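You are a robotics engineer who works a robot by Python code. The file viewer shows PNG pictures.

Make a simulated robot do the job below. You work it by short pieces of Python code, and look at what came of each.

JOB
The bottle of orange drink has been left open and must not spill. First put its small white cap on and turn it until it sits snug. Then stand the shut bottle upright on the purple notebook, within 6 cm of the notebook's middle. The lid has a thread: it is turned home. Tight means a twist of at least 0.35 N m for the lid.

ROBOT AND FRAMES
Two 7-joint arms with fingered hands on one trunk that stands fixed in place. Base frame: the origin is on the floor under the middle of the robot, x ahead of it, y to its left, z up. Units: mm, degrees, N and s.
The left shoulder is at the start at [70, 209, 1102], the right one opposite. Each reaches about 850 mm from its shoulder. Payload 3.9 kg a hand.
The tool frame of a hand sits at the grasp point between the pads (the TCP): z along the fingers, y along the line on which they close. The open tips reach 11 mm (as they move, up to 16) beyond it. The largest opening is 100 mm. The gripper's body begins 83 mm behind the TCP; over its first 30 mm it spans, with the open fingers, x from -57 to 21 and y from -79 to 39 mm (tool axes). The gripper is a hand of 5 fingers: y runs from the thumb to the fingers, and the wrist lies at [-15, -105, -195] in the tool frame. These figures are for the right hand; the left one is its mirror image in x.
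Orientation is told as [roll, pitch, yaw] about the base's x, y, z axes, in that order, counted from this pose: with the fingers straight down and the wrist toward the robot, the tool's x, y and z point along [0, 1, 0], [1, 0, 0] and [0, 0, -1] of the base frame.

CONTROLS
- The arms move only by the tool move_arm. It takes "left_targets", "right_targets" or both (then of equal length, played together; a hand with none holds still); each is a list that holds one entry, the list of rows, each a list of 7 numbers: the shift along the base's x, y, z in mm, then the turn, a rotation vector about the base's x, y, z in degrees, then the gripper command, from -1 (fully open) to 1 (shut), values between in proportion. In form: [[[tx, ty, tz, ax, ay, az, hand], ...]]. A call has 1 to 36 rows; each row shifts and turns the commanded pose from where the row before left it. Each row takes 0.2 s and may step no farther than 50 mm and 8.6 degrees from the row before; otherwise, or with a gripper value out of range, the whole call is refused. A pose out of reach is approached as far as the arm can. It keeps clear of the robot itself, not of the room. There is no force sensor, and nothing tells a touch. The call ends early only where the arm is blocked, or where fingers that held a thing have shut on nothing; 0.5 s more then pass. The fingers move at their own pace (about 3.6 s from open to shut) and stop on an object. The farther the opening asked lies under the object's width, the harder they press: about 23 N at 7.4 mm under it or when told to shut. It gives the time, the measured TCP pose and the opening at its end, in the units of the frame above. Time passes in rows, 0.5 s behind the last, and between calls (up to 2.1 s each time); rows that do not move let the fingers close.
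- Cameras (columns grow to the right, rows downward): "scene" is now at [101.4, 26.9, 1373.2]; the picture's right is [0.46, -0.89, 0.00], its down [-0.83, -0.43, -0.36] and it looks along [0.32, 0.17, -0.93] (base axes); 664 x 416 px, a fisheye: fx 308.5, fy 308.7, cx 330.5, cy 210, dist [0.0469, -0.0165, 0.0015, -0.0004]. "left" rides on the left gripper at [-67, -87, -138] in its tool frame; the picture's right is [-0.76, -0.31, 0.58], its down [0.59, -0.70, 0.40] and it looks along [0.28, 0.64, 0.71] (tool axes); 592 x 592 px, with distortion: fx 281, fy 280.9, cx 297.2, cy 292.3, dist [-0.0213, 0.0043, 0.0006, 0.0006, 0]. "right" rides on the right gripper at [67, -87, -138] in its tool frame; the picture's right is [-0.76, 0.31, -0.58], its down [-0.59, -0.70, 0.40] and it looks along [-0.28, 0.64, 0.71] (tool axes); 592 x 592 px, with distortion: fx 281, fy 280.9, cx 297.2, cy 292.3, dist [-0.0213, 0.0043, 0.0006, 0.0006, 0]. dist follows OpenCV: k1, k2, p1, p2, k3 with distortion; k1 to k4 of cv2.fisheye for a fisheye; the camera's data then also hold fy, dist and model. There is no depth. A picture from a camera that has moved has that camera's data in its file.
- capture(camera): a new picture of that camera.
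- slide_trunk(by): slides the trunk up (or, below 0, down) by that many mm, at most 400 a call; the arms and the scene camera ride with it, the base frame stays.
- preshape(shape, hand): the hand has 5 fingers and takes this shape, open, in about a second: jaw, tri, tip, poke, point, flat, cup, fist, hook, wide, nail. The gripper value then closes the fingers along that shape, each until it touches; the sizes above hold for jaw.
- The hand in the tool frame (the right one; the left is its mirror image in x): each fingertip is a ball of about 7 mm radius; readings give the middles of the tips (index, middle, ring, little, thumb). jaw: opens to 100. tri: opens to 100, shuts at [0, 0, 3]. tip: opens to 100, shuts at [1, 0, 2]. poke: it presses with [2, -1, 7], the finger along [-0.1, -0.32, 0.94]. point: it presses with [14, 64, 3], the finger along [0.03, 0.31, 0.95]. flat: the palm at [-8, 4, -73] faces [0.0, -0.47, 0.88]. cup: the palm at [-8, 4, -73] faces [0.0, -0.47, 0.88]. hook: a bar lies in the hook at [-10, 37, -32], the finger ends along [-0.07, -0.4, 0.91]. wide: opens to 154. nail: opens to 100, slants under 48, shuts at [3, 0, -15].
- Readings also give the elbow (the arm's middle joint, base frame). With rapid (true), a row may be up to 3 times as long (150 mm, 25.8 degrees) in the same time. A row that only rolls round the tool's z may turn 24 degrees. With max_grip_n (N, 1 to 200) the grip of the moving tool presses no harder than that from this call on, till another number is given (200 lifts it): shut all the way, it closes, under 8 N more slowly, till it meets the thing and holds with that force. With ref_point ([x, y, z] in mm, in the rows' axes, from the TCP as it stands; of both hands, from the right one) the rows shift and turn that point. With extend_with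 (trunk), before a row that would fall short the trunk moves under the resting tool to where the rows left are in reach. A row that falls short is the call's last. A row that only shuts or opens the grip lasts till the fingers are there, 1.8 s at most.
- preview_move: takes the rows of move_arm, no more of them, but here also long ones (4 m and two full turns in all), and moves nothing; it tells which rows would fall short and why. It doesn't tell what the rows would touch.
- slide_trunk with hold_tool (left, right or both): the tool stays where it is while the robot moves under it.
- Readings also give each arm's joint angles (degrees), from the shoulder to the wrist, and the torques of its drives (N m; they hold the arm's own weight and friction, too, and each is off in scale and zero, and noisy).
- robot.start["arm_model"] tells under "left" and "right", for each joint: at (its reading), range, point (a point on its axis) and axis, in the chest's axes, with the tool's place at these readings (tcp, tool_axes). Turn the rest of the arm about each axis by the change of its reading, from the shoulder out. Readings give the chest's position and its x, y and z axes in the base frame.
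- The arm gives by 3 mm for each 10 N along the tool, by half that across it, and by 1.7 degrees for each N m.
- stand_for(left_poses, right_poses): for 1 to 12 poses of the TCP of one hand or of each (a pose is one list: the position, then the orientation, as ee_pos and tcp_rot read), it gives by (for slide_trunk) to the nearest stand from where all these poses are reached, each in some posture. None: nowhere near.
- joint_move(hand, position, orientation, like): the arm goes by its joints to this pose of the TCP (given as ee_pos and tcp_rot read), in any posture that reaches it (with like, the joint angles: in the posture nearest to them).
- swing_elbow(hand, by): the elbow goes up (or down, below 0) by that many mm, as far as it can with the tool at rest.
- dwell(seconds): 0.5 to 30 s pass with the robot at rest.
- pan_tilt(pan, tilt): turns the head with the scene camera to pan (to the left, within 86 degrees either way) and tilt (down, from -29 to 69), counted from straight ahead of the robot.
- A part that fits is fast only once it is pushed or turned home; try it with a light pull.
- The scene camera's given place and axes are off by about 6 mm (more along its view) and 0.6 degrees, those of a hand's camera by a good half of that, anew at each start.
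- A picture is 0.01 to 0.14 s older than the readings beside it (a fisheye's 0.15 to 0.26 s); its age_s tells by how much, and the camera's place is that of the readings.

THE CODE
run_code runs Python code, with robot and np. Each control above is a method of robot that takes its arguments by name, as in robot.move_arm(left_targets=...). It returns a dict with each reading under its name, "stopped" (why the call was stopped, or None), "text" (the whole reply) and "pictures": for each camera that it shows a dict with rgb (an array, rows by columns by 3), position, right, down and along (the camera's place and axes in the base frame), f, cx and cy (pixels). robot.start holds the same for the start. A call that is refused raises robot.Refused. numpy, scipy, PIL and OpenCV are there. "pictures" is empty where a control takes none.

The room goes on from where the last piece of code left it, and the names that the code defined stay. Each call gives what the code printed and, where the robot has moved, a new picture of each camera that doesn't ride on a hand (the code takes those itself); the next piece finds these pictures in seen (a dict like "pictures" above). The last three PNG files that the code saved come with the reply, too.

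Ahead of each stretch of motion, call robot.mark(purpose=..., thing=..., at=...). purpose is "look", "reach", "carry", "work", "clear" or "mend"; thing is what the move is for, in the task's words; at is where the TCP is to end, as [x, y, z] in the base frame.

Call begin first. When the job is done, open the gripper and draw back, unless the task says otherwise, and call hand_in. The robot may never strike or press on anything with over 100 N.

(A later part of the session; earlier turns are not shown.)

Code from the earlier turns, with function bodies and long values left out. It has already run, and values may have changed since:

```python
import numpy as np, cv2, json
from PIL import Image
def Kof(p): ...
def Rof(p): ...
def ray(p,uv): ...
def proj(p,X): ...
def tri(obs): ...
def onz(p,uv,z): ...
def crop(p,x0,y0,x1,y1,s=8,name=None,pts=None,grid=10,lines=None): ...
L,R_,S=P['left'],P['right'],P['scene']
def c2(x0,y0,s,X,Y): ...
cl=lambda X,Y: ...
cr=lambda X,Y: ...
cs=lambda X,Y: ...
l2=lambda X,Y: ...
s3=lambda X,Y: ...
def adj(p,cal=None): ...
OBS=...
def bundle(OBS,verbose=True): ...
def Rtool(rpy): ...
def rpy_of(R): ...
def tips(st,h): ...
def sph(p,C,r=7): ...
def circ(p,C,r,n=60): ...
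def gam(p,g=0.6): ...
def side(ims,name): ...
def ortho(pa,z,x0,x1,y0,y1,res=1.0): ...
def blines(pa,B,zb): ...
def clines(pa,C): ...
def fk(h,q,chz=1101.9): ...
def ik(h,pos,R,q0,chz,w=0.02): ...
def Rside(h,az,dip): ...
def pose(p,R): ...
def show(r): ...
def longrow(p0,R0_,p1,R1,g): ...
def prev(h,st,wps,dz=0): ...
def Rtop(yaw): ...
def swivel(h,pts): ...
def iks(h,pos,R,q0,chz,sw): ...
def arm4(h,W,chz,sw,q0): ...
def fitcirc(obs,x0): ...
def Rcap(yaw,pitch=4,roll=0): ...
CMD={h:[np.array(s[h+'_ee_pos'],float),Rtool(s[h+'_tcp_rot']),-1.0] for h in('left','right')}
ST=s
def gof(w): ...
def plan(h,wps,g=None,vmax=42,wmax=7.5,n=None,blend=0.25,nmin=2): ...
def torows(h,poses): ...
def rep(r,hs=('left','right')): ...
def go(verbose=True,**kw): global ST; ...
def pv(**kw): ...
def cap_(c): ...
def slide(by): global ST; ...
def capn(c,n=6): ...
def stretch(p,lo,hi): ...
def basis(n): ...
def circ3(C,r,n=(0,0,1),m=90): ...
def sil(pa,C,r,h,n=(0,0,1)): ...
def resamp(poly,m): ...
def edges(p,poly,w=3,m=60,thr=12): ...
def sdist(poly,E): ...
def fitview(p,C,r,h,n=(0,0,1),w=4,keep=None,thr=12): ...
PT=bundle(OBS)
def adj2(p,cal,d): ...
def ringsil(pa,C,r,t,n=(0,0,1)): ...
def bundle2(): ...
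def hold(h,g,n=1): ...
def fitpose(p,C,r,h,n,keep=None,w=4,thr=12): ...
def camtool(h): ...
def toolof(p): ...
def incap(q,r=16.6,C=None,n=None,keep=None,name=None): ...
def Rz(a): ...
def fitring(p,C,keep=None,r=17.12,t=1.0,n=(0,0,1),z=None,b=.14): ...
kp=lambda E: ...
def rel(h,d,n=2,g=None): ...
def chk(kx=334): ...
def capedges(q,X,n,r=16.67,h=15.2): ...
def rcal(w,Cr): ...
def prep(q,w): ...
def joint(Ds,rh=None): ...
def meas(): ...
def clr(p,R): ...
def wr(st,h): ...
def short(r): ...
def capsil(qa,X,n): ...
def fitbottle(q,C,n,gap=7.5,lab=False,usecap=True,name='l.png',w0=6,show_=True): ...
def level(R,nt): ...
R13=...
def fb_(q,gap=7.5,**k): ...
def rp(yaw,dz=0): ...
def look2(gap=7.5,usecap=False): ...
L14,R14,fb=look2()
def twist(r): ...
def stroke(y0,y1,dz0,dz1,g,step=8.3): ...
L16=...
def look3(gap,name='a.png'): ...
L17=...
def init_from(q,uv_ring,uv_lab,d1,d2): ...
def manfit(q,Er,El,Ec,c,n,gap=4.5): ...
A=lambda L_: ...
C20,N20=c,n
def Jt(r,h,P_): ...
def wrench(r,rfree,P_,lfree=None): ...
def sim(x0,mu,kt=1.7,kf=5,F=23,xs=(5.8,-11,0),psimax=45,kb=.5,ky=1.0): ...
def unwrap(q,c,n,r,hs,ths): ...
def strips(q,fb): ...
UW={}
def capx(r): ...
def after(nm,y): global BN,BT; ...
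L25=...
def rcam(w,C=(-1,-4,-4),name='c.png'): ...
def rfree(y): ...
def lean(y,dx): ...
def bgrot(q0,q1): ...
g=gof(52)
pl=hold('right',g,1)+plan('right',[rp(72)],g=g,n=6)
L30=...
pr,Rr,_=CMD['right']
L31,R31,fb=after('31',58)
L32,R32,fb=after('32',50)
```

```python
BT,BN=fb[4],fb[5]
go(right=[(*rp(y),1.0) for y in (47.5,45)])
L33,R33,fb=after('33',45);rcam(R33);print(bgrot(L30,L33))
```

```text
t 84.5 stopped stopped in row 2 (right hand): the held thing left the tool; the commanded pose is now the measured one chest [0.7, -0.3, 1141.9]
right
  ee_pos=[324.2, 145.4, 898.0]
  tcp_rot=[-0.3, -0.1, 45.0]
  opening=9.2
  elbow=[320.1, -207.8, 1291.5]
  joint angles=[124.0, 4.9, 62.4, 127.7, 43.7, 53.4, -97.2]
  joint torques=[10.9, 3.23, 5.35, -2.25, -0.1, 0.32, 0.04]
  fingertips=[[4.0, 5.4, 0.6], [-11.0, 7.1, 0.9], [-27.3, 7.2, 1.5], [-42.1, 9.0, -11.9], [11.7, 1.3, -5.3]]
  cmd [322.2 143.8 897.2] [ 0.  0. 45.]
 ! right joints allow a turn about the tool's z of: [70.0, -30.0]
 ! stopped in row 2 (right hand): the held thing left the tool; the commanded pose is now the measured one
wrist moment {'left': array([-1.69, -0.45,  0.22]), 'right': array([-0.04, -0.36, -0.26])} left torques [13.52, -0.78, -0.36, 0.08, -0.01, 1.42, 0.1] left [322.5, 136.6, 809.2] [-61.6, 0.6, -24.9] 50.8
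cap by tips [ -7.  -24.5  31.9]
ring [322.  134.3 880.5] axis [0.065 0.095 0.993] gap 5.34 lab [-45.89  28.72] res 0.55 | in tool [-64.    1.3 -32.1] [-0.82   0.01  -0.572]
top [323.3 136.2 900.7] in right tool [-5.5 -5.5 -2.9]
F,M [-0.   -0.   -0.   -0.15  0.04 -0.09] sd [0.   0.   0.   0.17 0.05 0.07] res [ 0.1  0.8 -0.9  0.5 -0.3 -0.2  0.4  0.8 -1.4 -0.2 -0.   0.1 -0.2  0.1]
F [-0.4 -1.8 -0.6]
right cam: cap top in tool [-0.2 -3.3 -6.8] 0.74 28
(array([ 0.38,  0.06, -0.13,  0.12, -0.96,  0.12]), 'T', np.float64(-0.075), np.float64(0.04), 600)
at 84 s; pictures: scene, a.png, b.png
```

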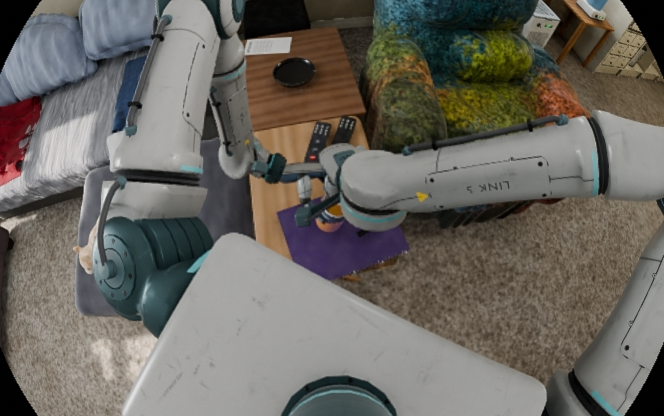

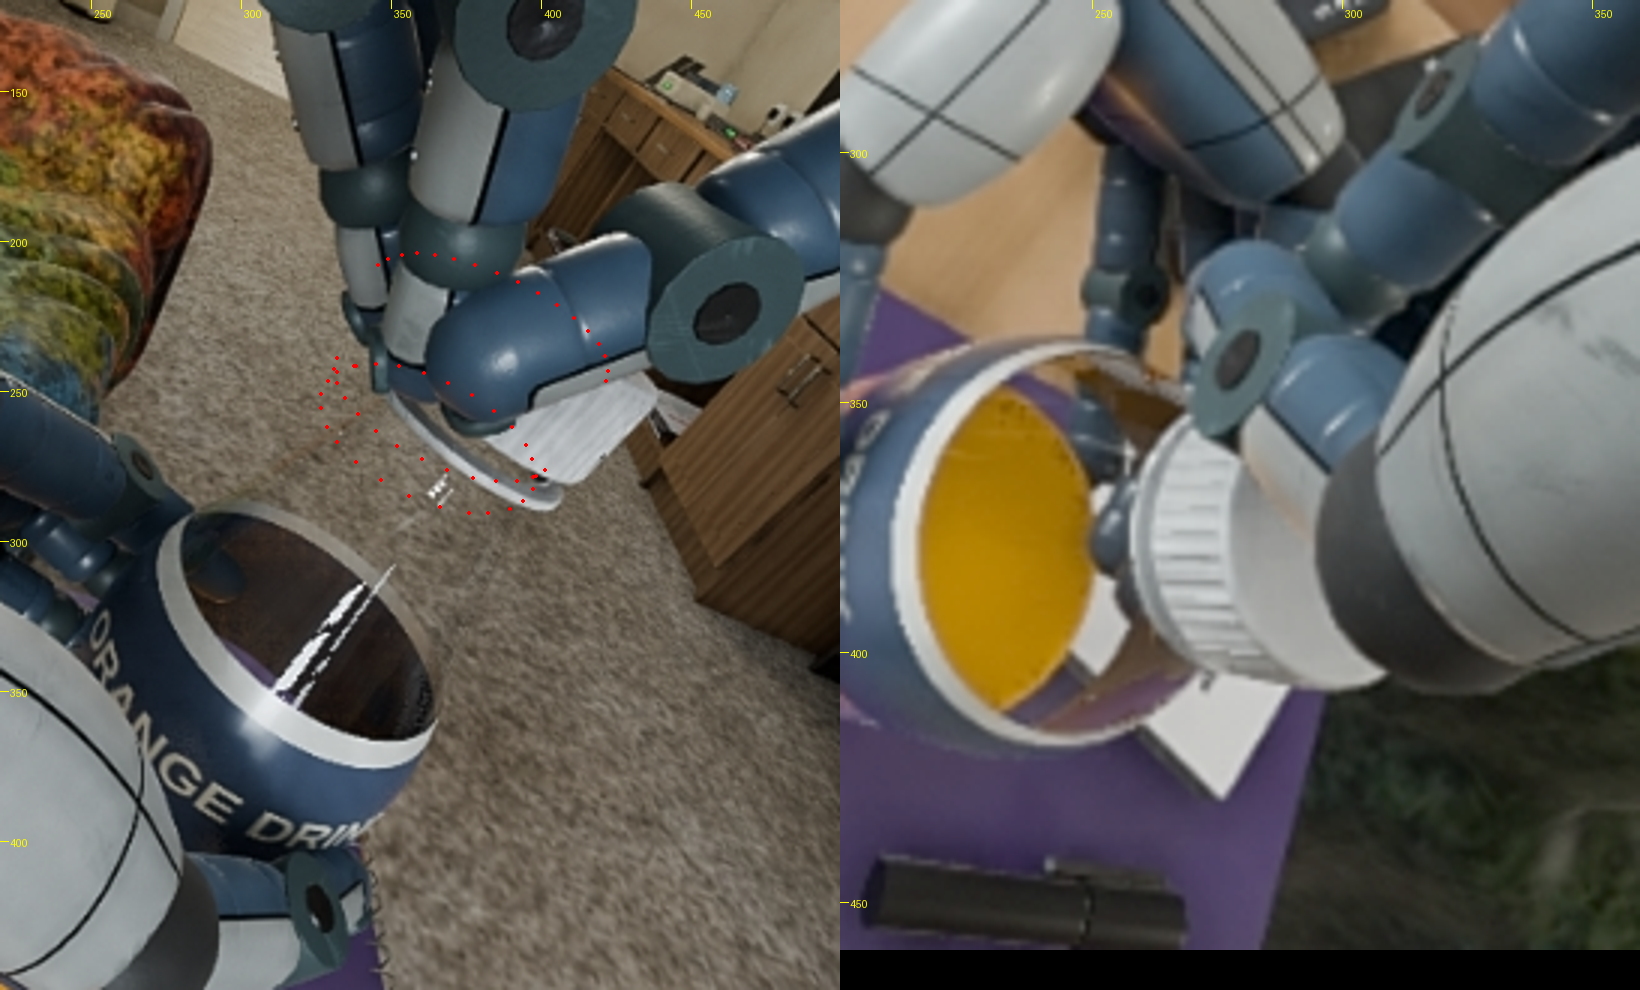

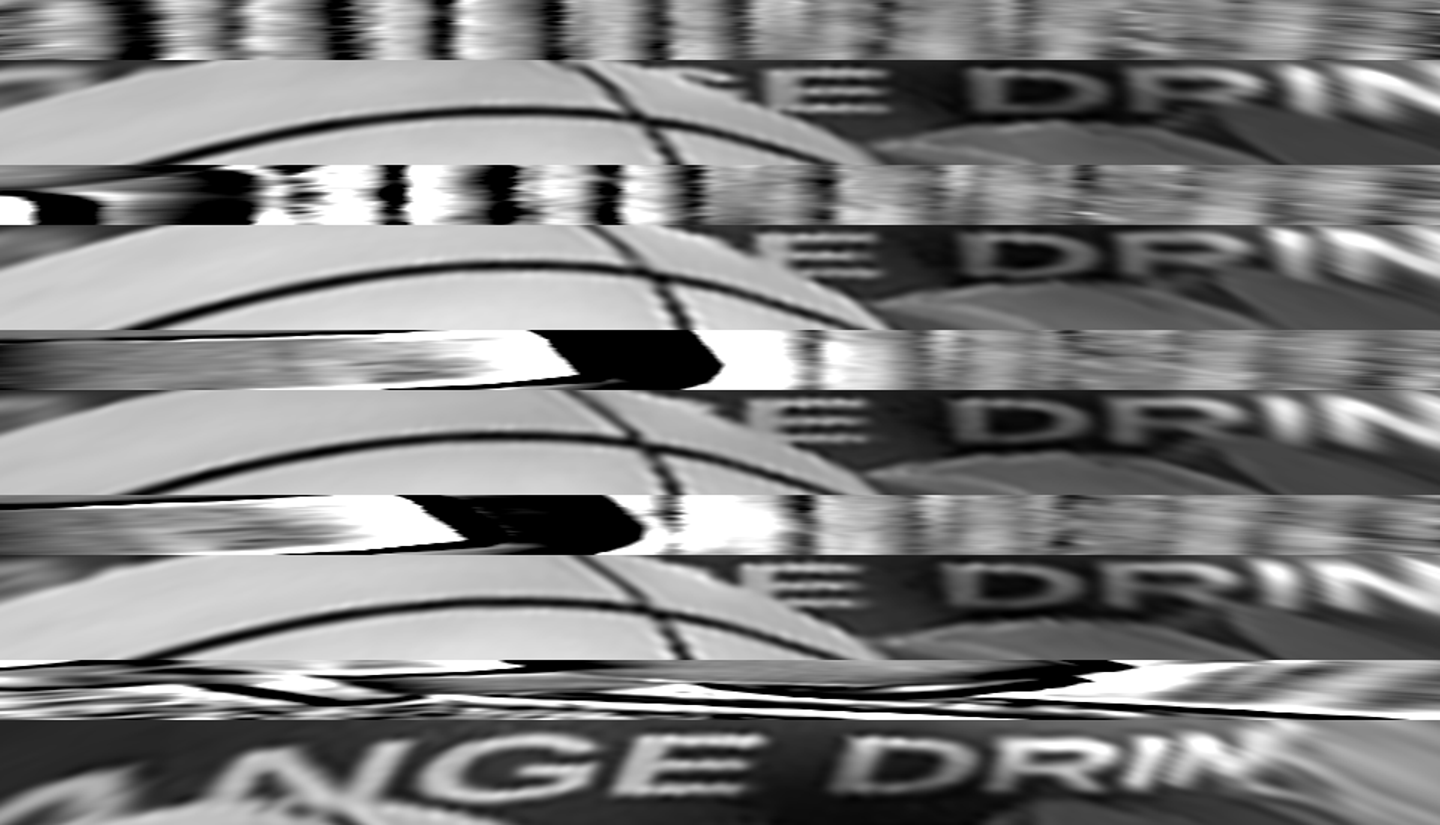

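```python
CMD['right']=[np.array(ST['right_ee_pos'],float),Rtool(ST['right_tcp_rot']),1.0];UW.pop('33')
A=lambda L_:np.array([c2(220,120,3,*u) for u in L_])
c,n,gp=manfit(L33,A([(392,400),(420,440),(470,478),(520,505),(550,509),(562,492)]),A([(157,570),(172,630),(220,690),(290,742),(360,767),(410,760),(435,735),(165,530)]),A([(657,400),(585,480),(550,481),(485,440),(645,372)]),C20,N20)
print(c.round(1),n.round(3),gp,'top',(c+(gp+15)*n).round(1),'base',(c-180*n).round(1))
T=tips(ST,'left')-c;h=T@n;print((h+180).round(1),(T-np.outer(h,n)).round(1),np.linalg.norm(T-np.outer(h,n),axis=1).round(1));print(tips(ST,'right').round(1))
```

```text
1.3
[318.3 130.7 883.9] [-0.04  -0.14   0.989] 4.314626915747654 top [317.6 128.  903.1] base [325.5 155.8 705.9]
[110.3  93.3  80.3  70.6 104. ] [[ 29.2 -24.   -2.2]
 [ 32.4 -18.2  -1.3]
 [ 35.3 -10.4  -0.1]
 [ 38.1   5.7   2.3]
 [-33.4   6.8  -0.4]] [37.9 37.2 36.8 38.6 34.1]
[[325.2 152.  897.4]
 [337.  142.6 897.2]
 [348.6 131.2 896.7]
 [360.3 122.  910.1]
 [316.8 154.6 903.2]]
at 84 s; pictures: none, as the robot has not moved
```

```python
pr,Rr,_=CMD['right'];park=np.array([470,-50,990.])
robot.mark(purpose='clear',thing='small white cap',at=[float(v) for v in park])
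pl=[(pr+[0.5,3,3],Rr,1.0),(pr+[1,7,10],Rr,1.0),(pr+[1.5,9,22],Rr,1.0)]
sv=CMD['right'];CMD['right']=list(pl[-1]);pl+=plan('right',[(pr+[8,0,62],Rr),(park,Rtop(35))],g=-1,vmax=35);CMD['right']=sv
if pv(right=pl):
    go(right=pl);twist(ST)
    L34=capn('left',3);R34=capn('right',2);S34=capn('scene',2)
    side([crop(L34,130,120,500,520,3,grid=50),crop(gam(R34,.8),0,250,260,592,3,grid=50)],'a.png')
```

```text
every row is in reach
t 87.6 stopped None chest [0.7, -0.2, 1141.9]
right
  ee_pos=[468.1, -51.8, 991.2]
  tcp_rot=[0.1, 0.2, 35.0]
  opening=99.9
  elbow=[229.9, -401.0, 1286.8]
  joint angles=[137.9, 46.1, 48.7, 126.9, 75.0, 46.9, -146.5]
  joint torques=[11.88, -2.09, 6.94, -3.39, -0.3, -0.42, 0.05]
  fingertips=[[5.9, 56.0, -0.2], [-10.8, 57.1, 4.3], [-28.4, 58.4, 0.2], [-42.6, 53.6, -21.5], [0.1, -57.4, 2.2]]
  cmd [470. -50. 990.] [ 0.  0. 35.]
 ! right joints allow a turn about the tool's z of: [360.0, -10.0]
wrist moment {'left': array([-1.71, -0.41, -0.02]), 'right': array([ 0.36, -0.56, -0.08])} left torques [13.78, -2.25, 0.51, 0.25, -0.25, 1.29, 0.05] left [322.5, 136.6, 809.6] [-61.7, 0.5, -24.9] 50.0
at 88 s; pictures: scene, a.png
```

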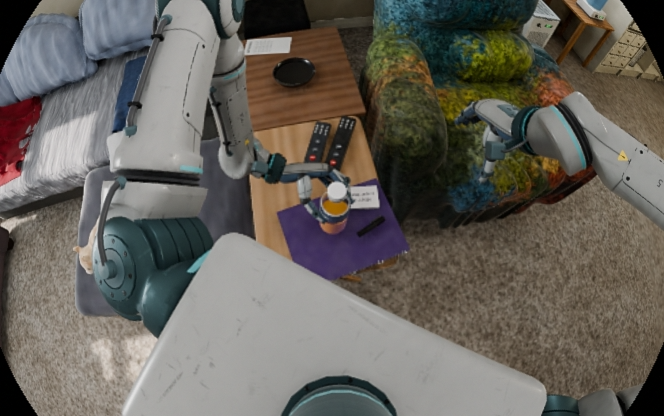

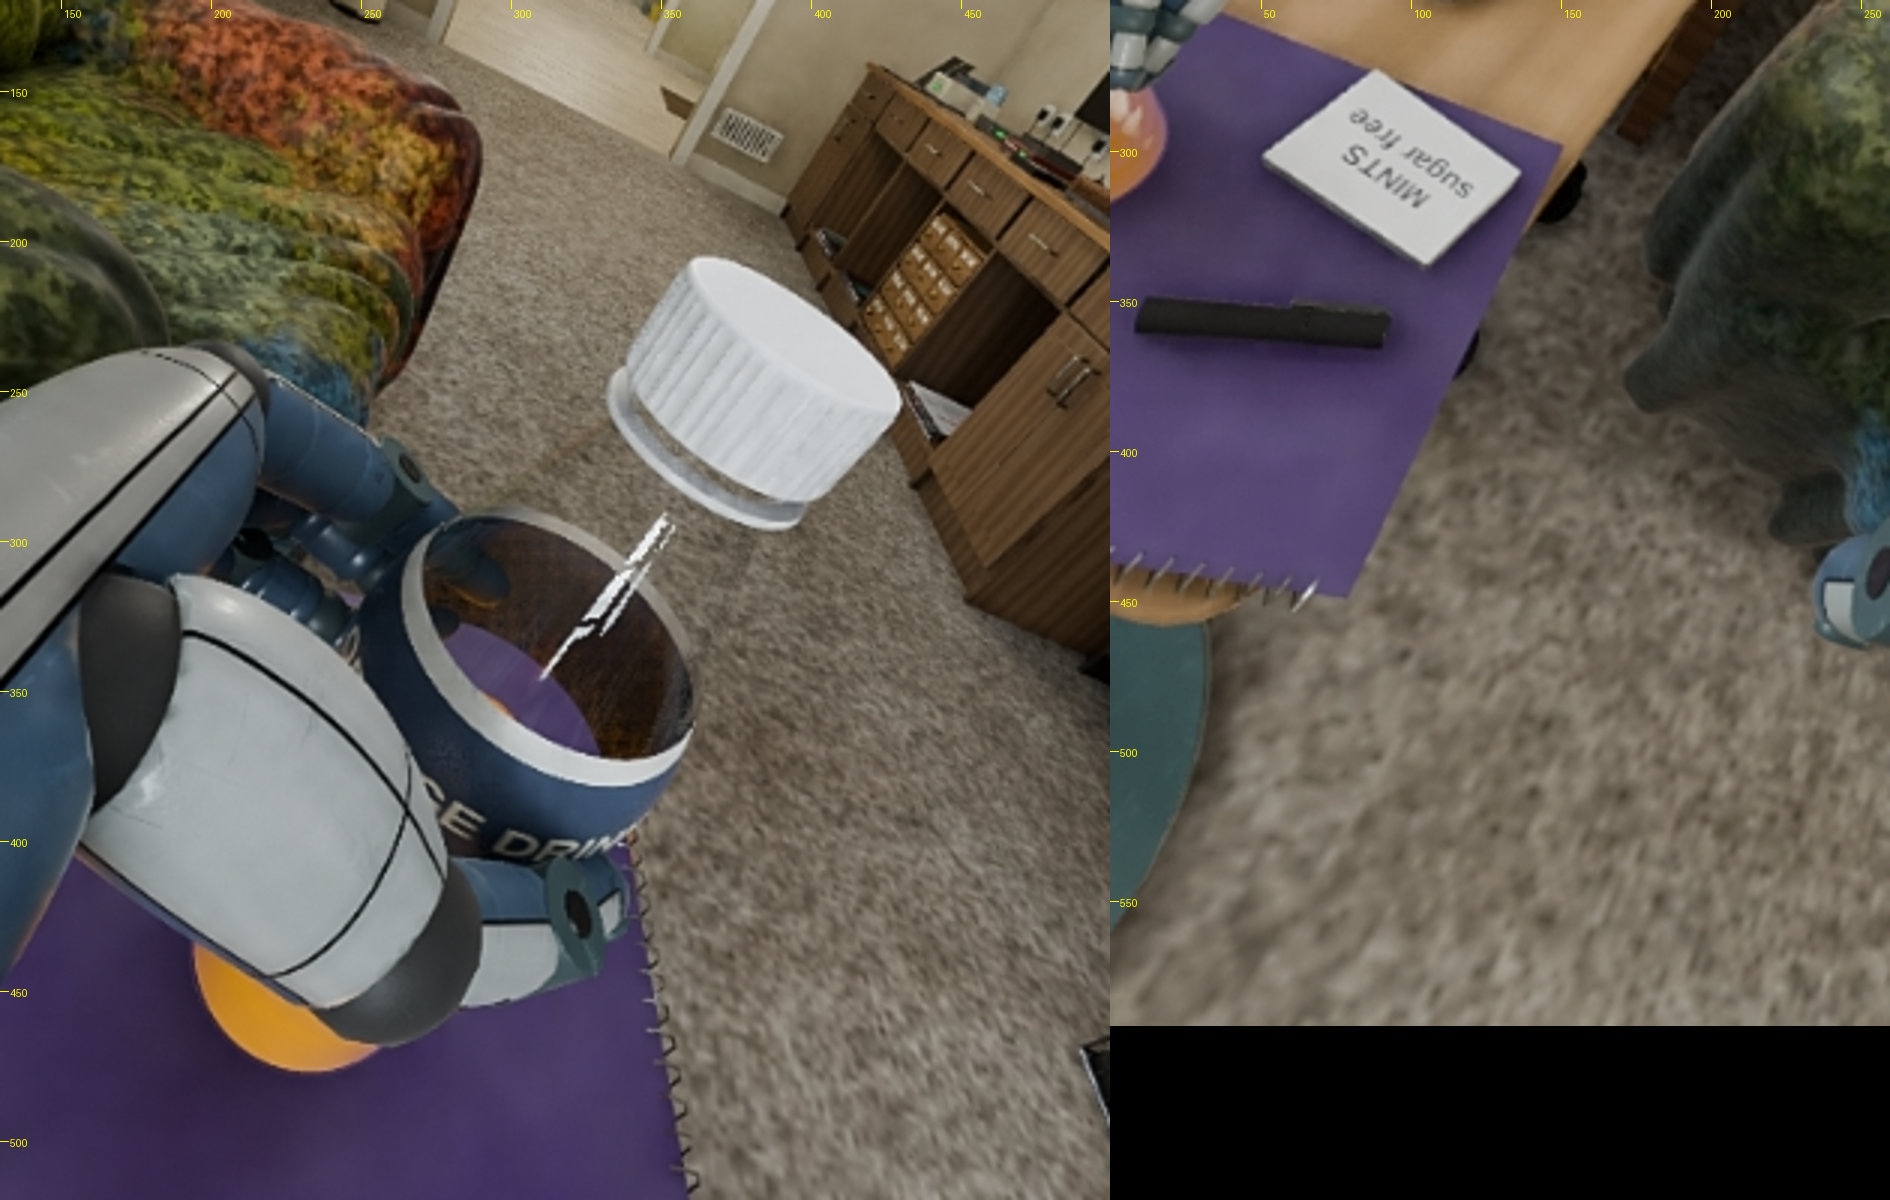

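```python
o,R=toolof(L34);fb=fitbottle(L34,o+R@np.array([-65,-3,-35]),R@np.array([-0.905,-0.02,-0.425]),4.6,name='a.png',w0=4);BT,BN=fb[4],fb[5];UW['34']=strips(L34,fb)
Image.fromarray(np.concatenate([UW[k][0] for k in ('21','30','32','34')])).resize((1440,660)).save('b.png')
r3=lambda X,Y:c2(0,250,3,X-1110,Y)
add={'nbnr':[(R13,l2(22,638)),(R34,r3(1348,597))],'nbfr':[(R34,r3(1562,147))],'m1':[(R13,l2(222,1003)),(R34,r3(1376,68))],'m2':[(R13,l2(24,1017)),(R34,r3(1521,172))],'m3':[(R13,l2(79,871)),(R34,r3(1426,264))],'m4':[(R13,l2(254,876)),(R34,r3(1262,156))]}
for k,v in add.items(): X,e=tri([(adj(p),uv) for p,uv in OBS[k]+v]);PT[k]=X;print(k,X,np.abs(e).max())
nl=onz(adj(R13),l2(477,626),668);fl=onz(adj(S),s3(823,619),668);print(nl,fl,'middle',(nl+fl+PT['nbnr']+PT['nbfr'])/4)
print('pen end',tri([(adj(R13),l2(254,749)),(adj(R34),r3(1140,314))]))
print('base',fb[0]-180*fb[1])
```

```text
ring [318.9 138.1 882.8] axis [-0.038 -0.048  0.998] gap 4.57 lab [-45.89  28.72] res 0.11 | in tool [-64.7  -3.2 -34.9] [-0.907 -0.023 -0.421]
nbnr [360.1 -52.7 666.2] 2.0
nbfr [499.9 106.1 670.1] 2.6
m1 [433.  164.8 677.7] 3.2
m2 [474.4  95.7 678.8] 2.9
m3 [423.4  64.4 680.1] 2.9
m4 [381.7 133.8 677.8] 1.9
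[150.1 133.5 668. ] [290.7 293.9 668. ] middle [325.2   120.2   668.075]
pen end (array([330.3,  79.8, 675.3]), [array([ 0.3, -0.1]), array([0.4, 0. ])])
base [325.77943973 146.79421327 703.10197142]
at 88 s; pictures: a.png, b.png
```

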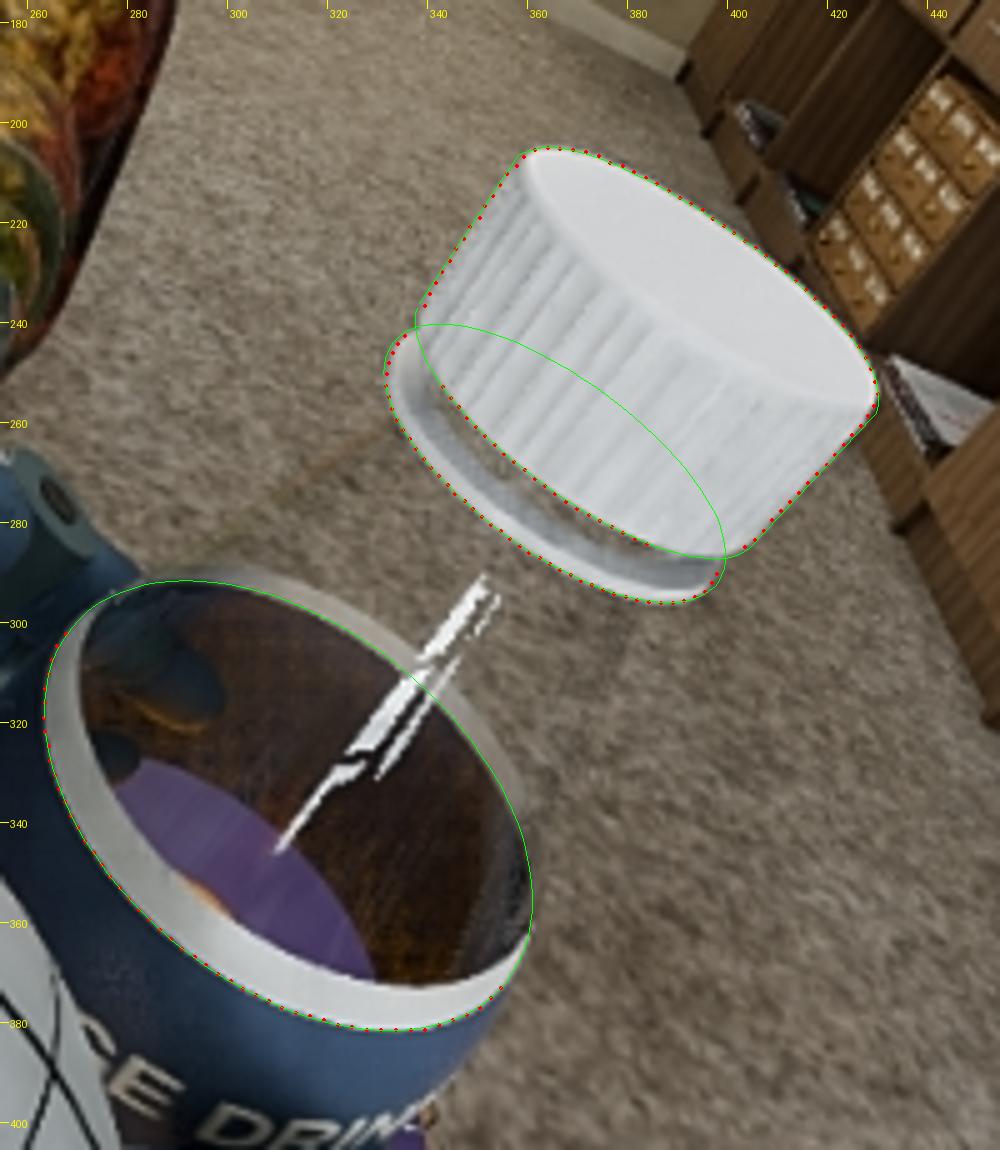

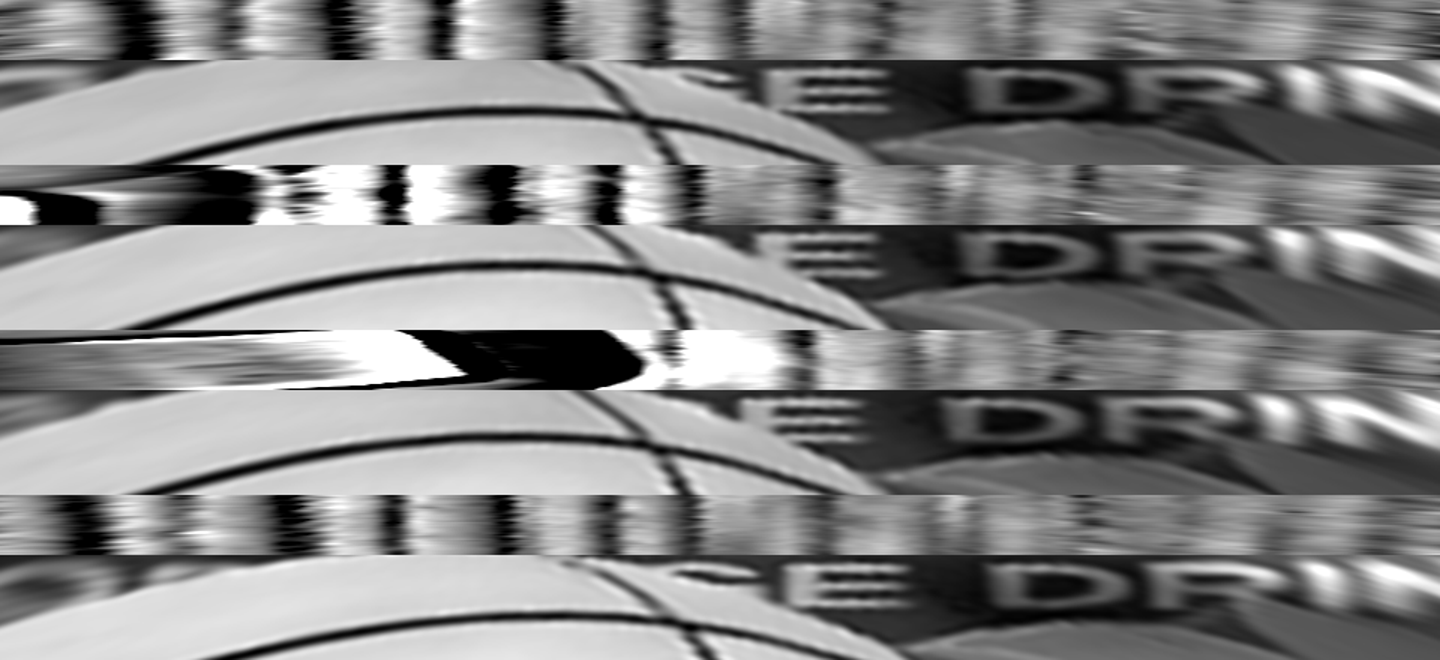

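```python
pl0,Rl0,gl=CMD['left'];o,Rm=toolof(L34);dR=level(Rm,BN)@Rm.T;Rl1=dR@Rl0
ringT=np.array([316,140,668.5+180]);pT=ringT-dR@Rm@BT+(pl0-o);print(pT,rpy_of(Rl1),'wrist',pT+Rl1@[15,-105,-195])
robot.mark(purpose='carry',thing='bottle of orange drink',at=[float(v) for v in pT])
pl=plan('left',[(pT+[0,0,7],Rl1)],n=4)+[(pT+[0,0,d],Rl1,gl) for d in (3.5,1,-1)]
if pv(left=pl):
    go(left=pl);twist(ST);L35=capn('left',2);fb=fb_(L35,4.6,show_=False,w0=4);crop(L35,130,120,500,540,2,'a.png',grid=50)
```

```text
[314.89445497 139.07892703 776.09509766] [-65.41926935   1.12256075 -25.10931453] wrist [298.92864673 349.2865801  845.61369632]
every row is in reach
t 89.2 stopped None chest [-0.0, -0.0, 1142.2]
left
  ee_pos=[316.7, 135.1, 776.6]
  tcp_rot=[-64.9, 0.8, -25.0]
  opening=50.0
  elbow=[330.9, 330.6, 1185.7]
  joint angles=[105.6, 23.5, -11.2, 112.9, -123.4, 86.7, 39.9]
  joint torques=[10.09, -1.02, -0.8, 0.19, 0.04, -0.57, -0.23]
  fingertips=[[-7.0, 33.7, 4.2], [9.9, 34.8, 3.1], [27.3, 33.1, 0.4], [41.3, 28.7, -11.5], [-2.6, -36.4, 3.6]]
  cmd [314.9 139.1 775.1] [-65.4   1.1 -25.1]
 ! left joints allow a turn about the tool's z of: [60.0, -70.0]
wrist moment {'left': array([ 0.68, -0.05, -0.08]), 'right': array([ 0.52, -0.68, -0.11])} left torques [10.09, -1.02, -0.8, 0.19, 0.04, -0.57, -0.23] left [316.7, 135.1, 776.6] [-64.9, 0.8, -25.0] 50.0
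ring [316.6 138.  852.7] axis [ 0.01 -0.01  1.  ] gap 5.03 lab [-45.89  28.72] res 0.17 | in tool [-67.   -1.4 -34.1] [-0.908 -0.    -0.42 ]
at 89 s; pictures: scene, a.png
```

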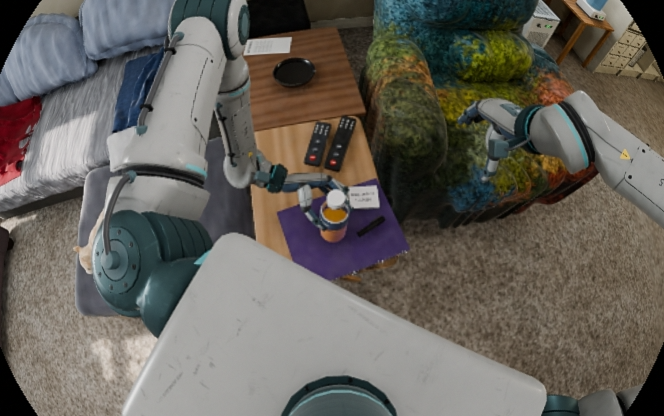

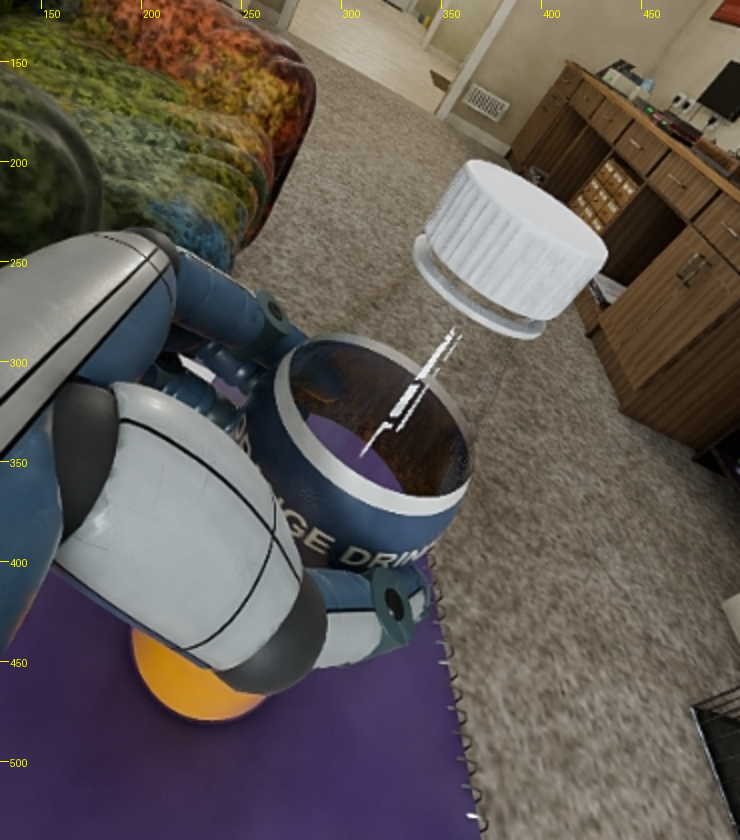

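```python
pl0,Rl0,_=CMD['left'];bk=-Rl0[:,2].copy();bk[2]=0;bk/=np.linalg.norm(bk)
end=pl0+bk*190+[0,0,110]
robot.mark(purpose='clear',thing='bottle of orange drink',at=[float(v) for v in end])
pl=hold('left',-1.0,1)+plan('left',[(pl0+bk*75+[0,0,22],Rl0),(end,Rl0)],g=-1.0,vmax=28)
if pv(left=pl):
    go(left=pl)
    L36=capn('left',3);S36=capn('scene',3)
    fb=fitbottle(L36,[316.3,139,851],(0,0,1),4.6,show_=False,w0=5)
    base=fb[0]-180*fb[1];print('base',base.round(1),'from middle',np.hypot(*(fb[0][:2]-[325.2,120.2])).round(1))
    Image.fromarray(L36['rgb']).resize((1184,1184),Image.LANCZOS).save('l.png')
    side([ortho(adj(S),668,150,700,-100,520,.8),ortho(adj(S36),668,150,700,-100,520,.8)],'o.png')
```

```text
every row is in reach
t 92.7 stopped None chest [0.8, -0.3, 1141.3]
left
  ee_pos=[398.5, 305.2, 883.1]
  tcp_rot=[-65.0, 1.4, -24.9]
  opening=98.9
  elbow=[294.1, 360.0, 1242.0]
  joint angles=[120.4, 28.9, -30.0, 92.8, -150.9, 110.8, 56.4]
  joint torques=[14.52, -4.42, -1.63, -3.32, 0.27, 0.96, -0.15]
  fingertips=[[-6.4, 54.8, 0.1], [10.7, 56.6, 3.8], [28.3, 57.9, -0.1], [43.2, 54.3, -21.6], [0.2, -58.1, 2.9]]
  cmd [397.1 310.4 885.1] [-65.4   1.1 -25.1]
 ! left joints allow a turn about the tool's z of: [20.0, -120.0]
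ring [314.7 139.9 850.6] axis [-0.014 -0.024  1.   ] gap 5.86 lab [-45.89  28.72] res 0.09 | in tool [-48.2  -4.9 182.6] [-0.917 -0.029 -0.397]
base [317.3 144.2 670.7] from middle 22.3
at 93 s; pictures: scene, l.png, o.png
```

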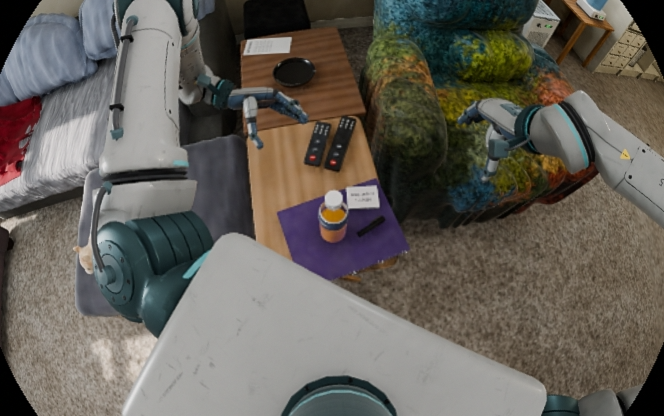

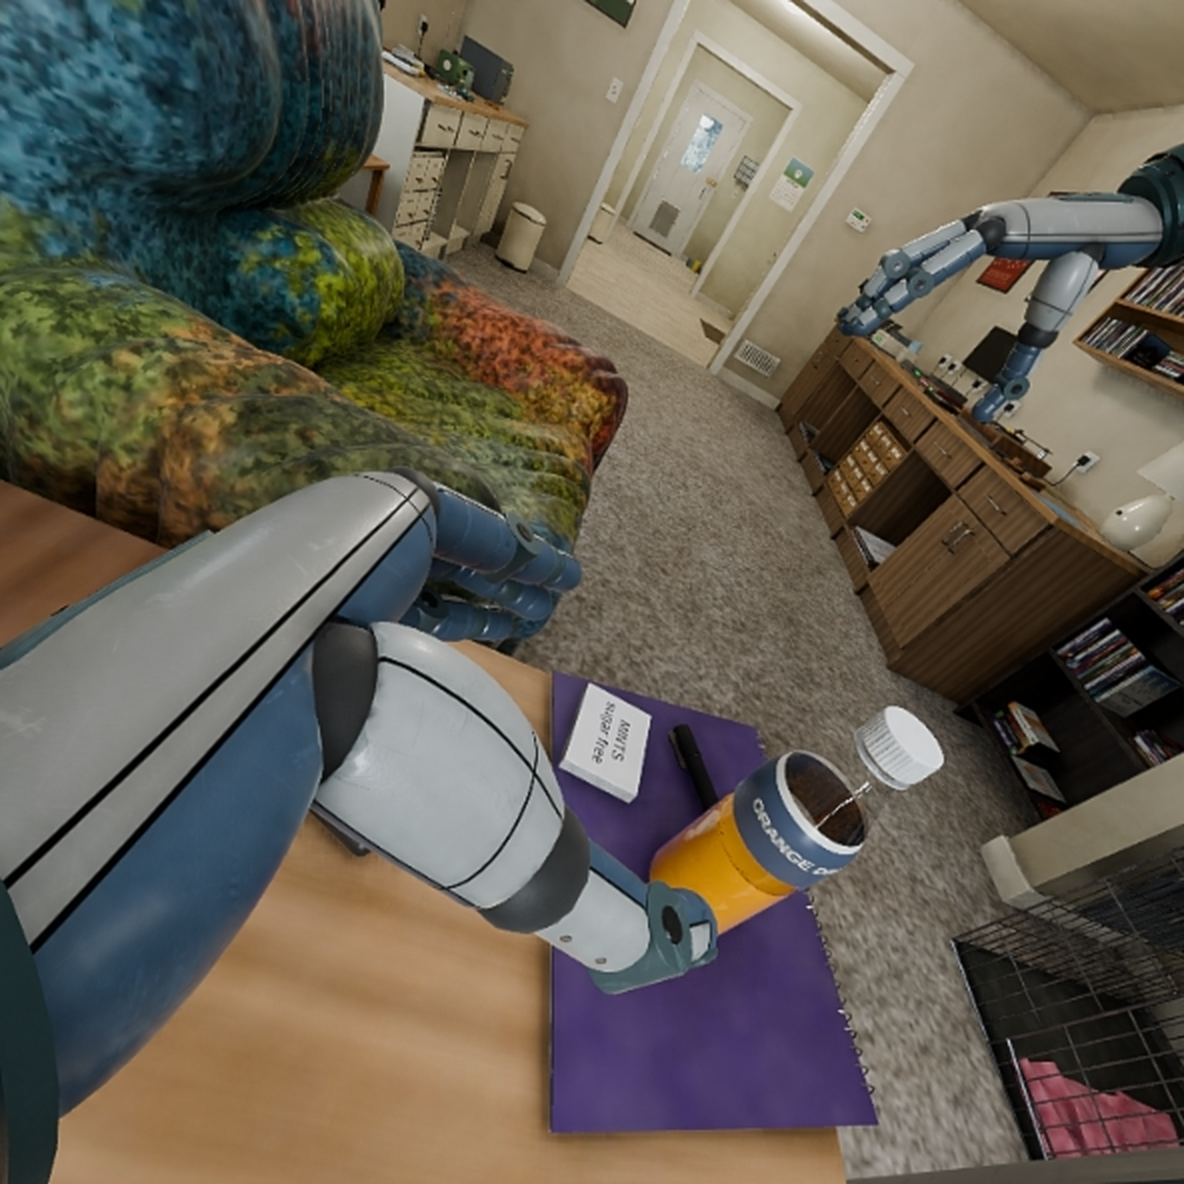

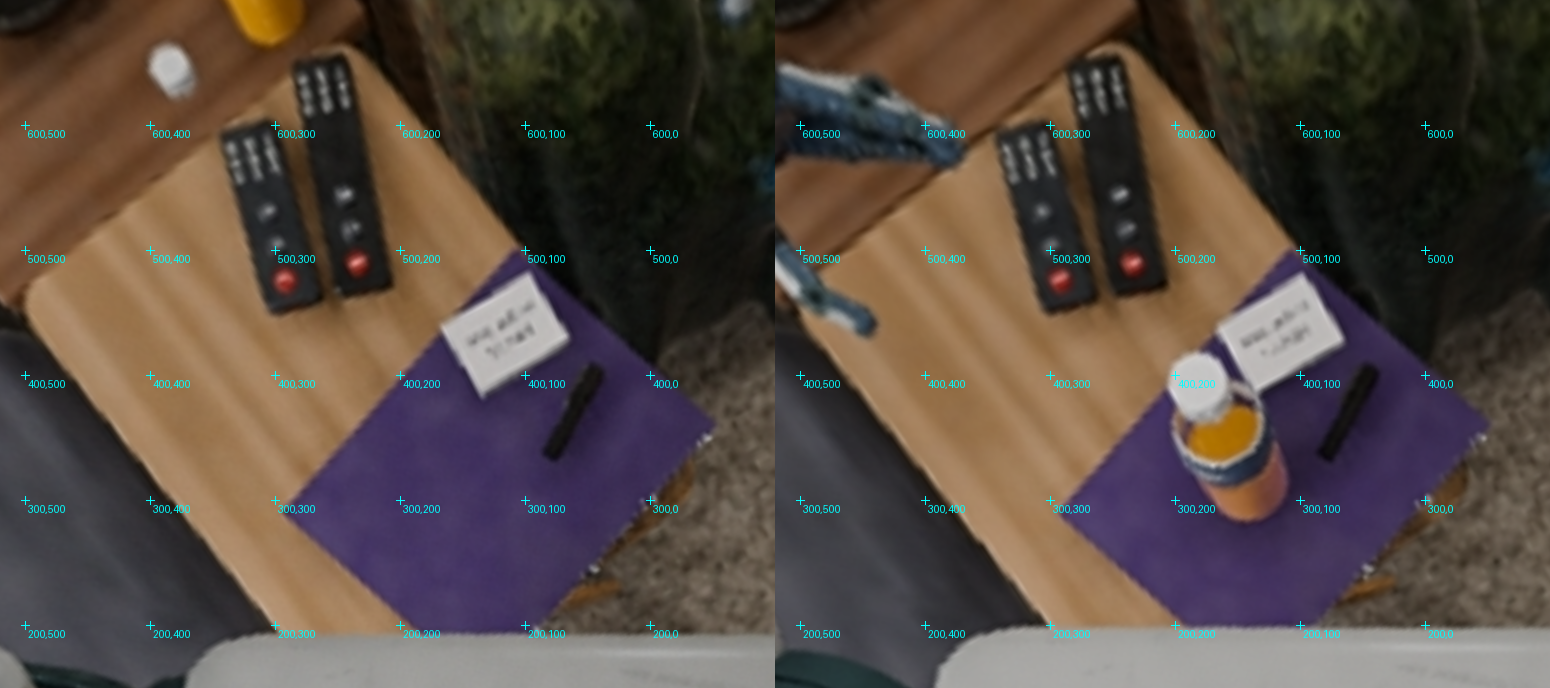

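```python
o,R=toolof(L35);f_=fitbottle(L35,o+R@np.array([-66.3,-3.2,-35.6]),R@BN,4.6,show_=False,w0=3);f_=fitbottle(L35,f_[0],f_[1],4.6,show_=False,w0=3)
Image.fromarray(np.concatenate([UW['34'][0],strips(L35,f_)[0]])).resize((1440,330)).save('b.png')
qa=adj(L36);c=fb[0]+[0,0,1];crop(L36,405,335,490,420,10,'a.png',pts=np.r_[capsil(qa,c+[0,0,19.6],np.array([0,0,1.]))[::3],ringsil(qa,c,17.1,1)[::4]])
```

```text
ring [316.5 138.4 853.3] axis [ 0.008 -0.014  1.   ] gap 4.54 lab [-45.89  28.72] res 0.14 | in tool [-67.4  -1.8 -34.7] [-0.909  0.    -0.416]
ring [316.5 138.4 853.3] axis [ 0.009 -0.014  1.   ] gap 4.54 lab [-45.89  28.72] res 0.11 | in tool [-67.4  -1.8 -34.7] [-0.909  0.001 -0.416]
at 93 s; pictures: b.png, a.png
```

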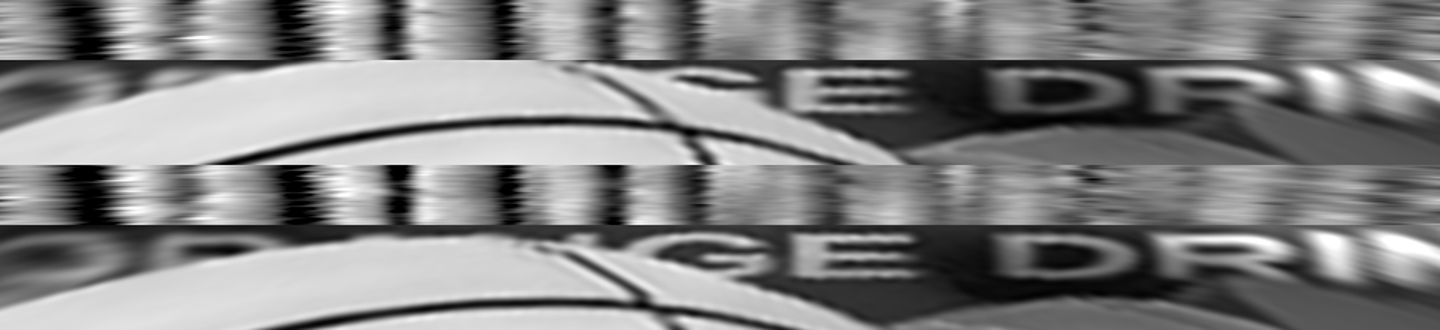

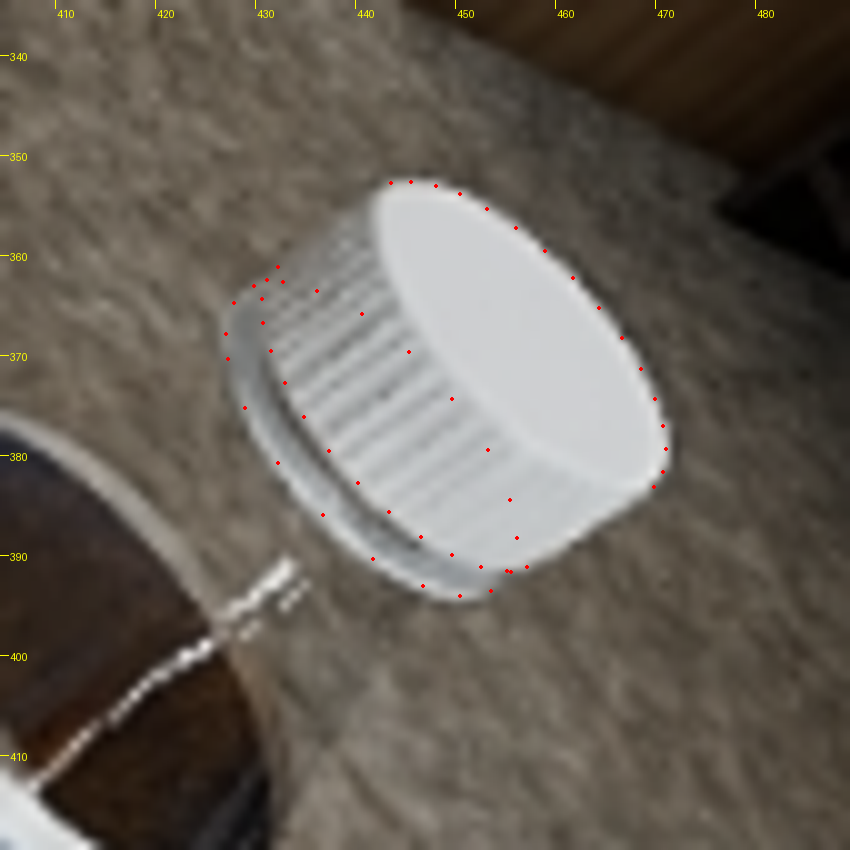

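Request:
hand_in()

```text
Handed in.
```

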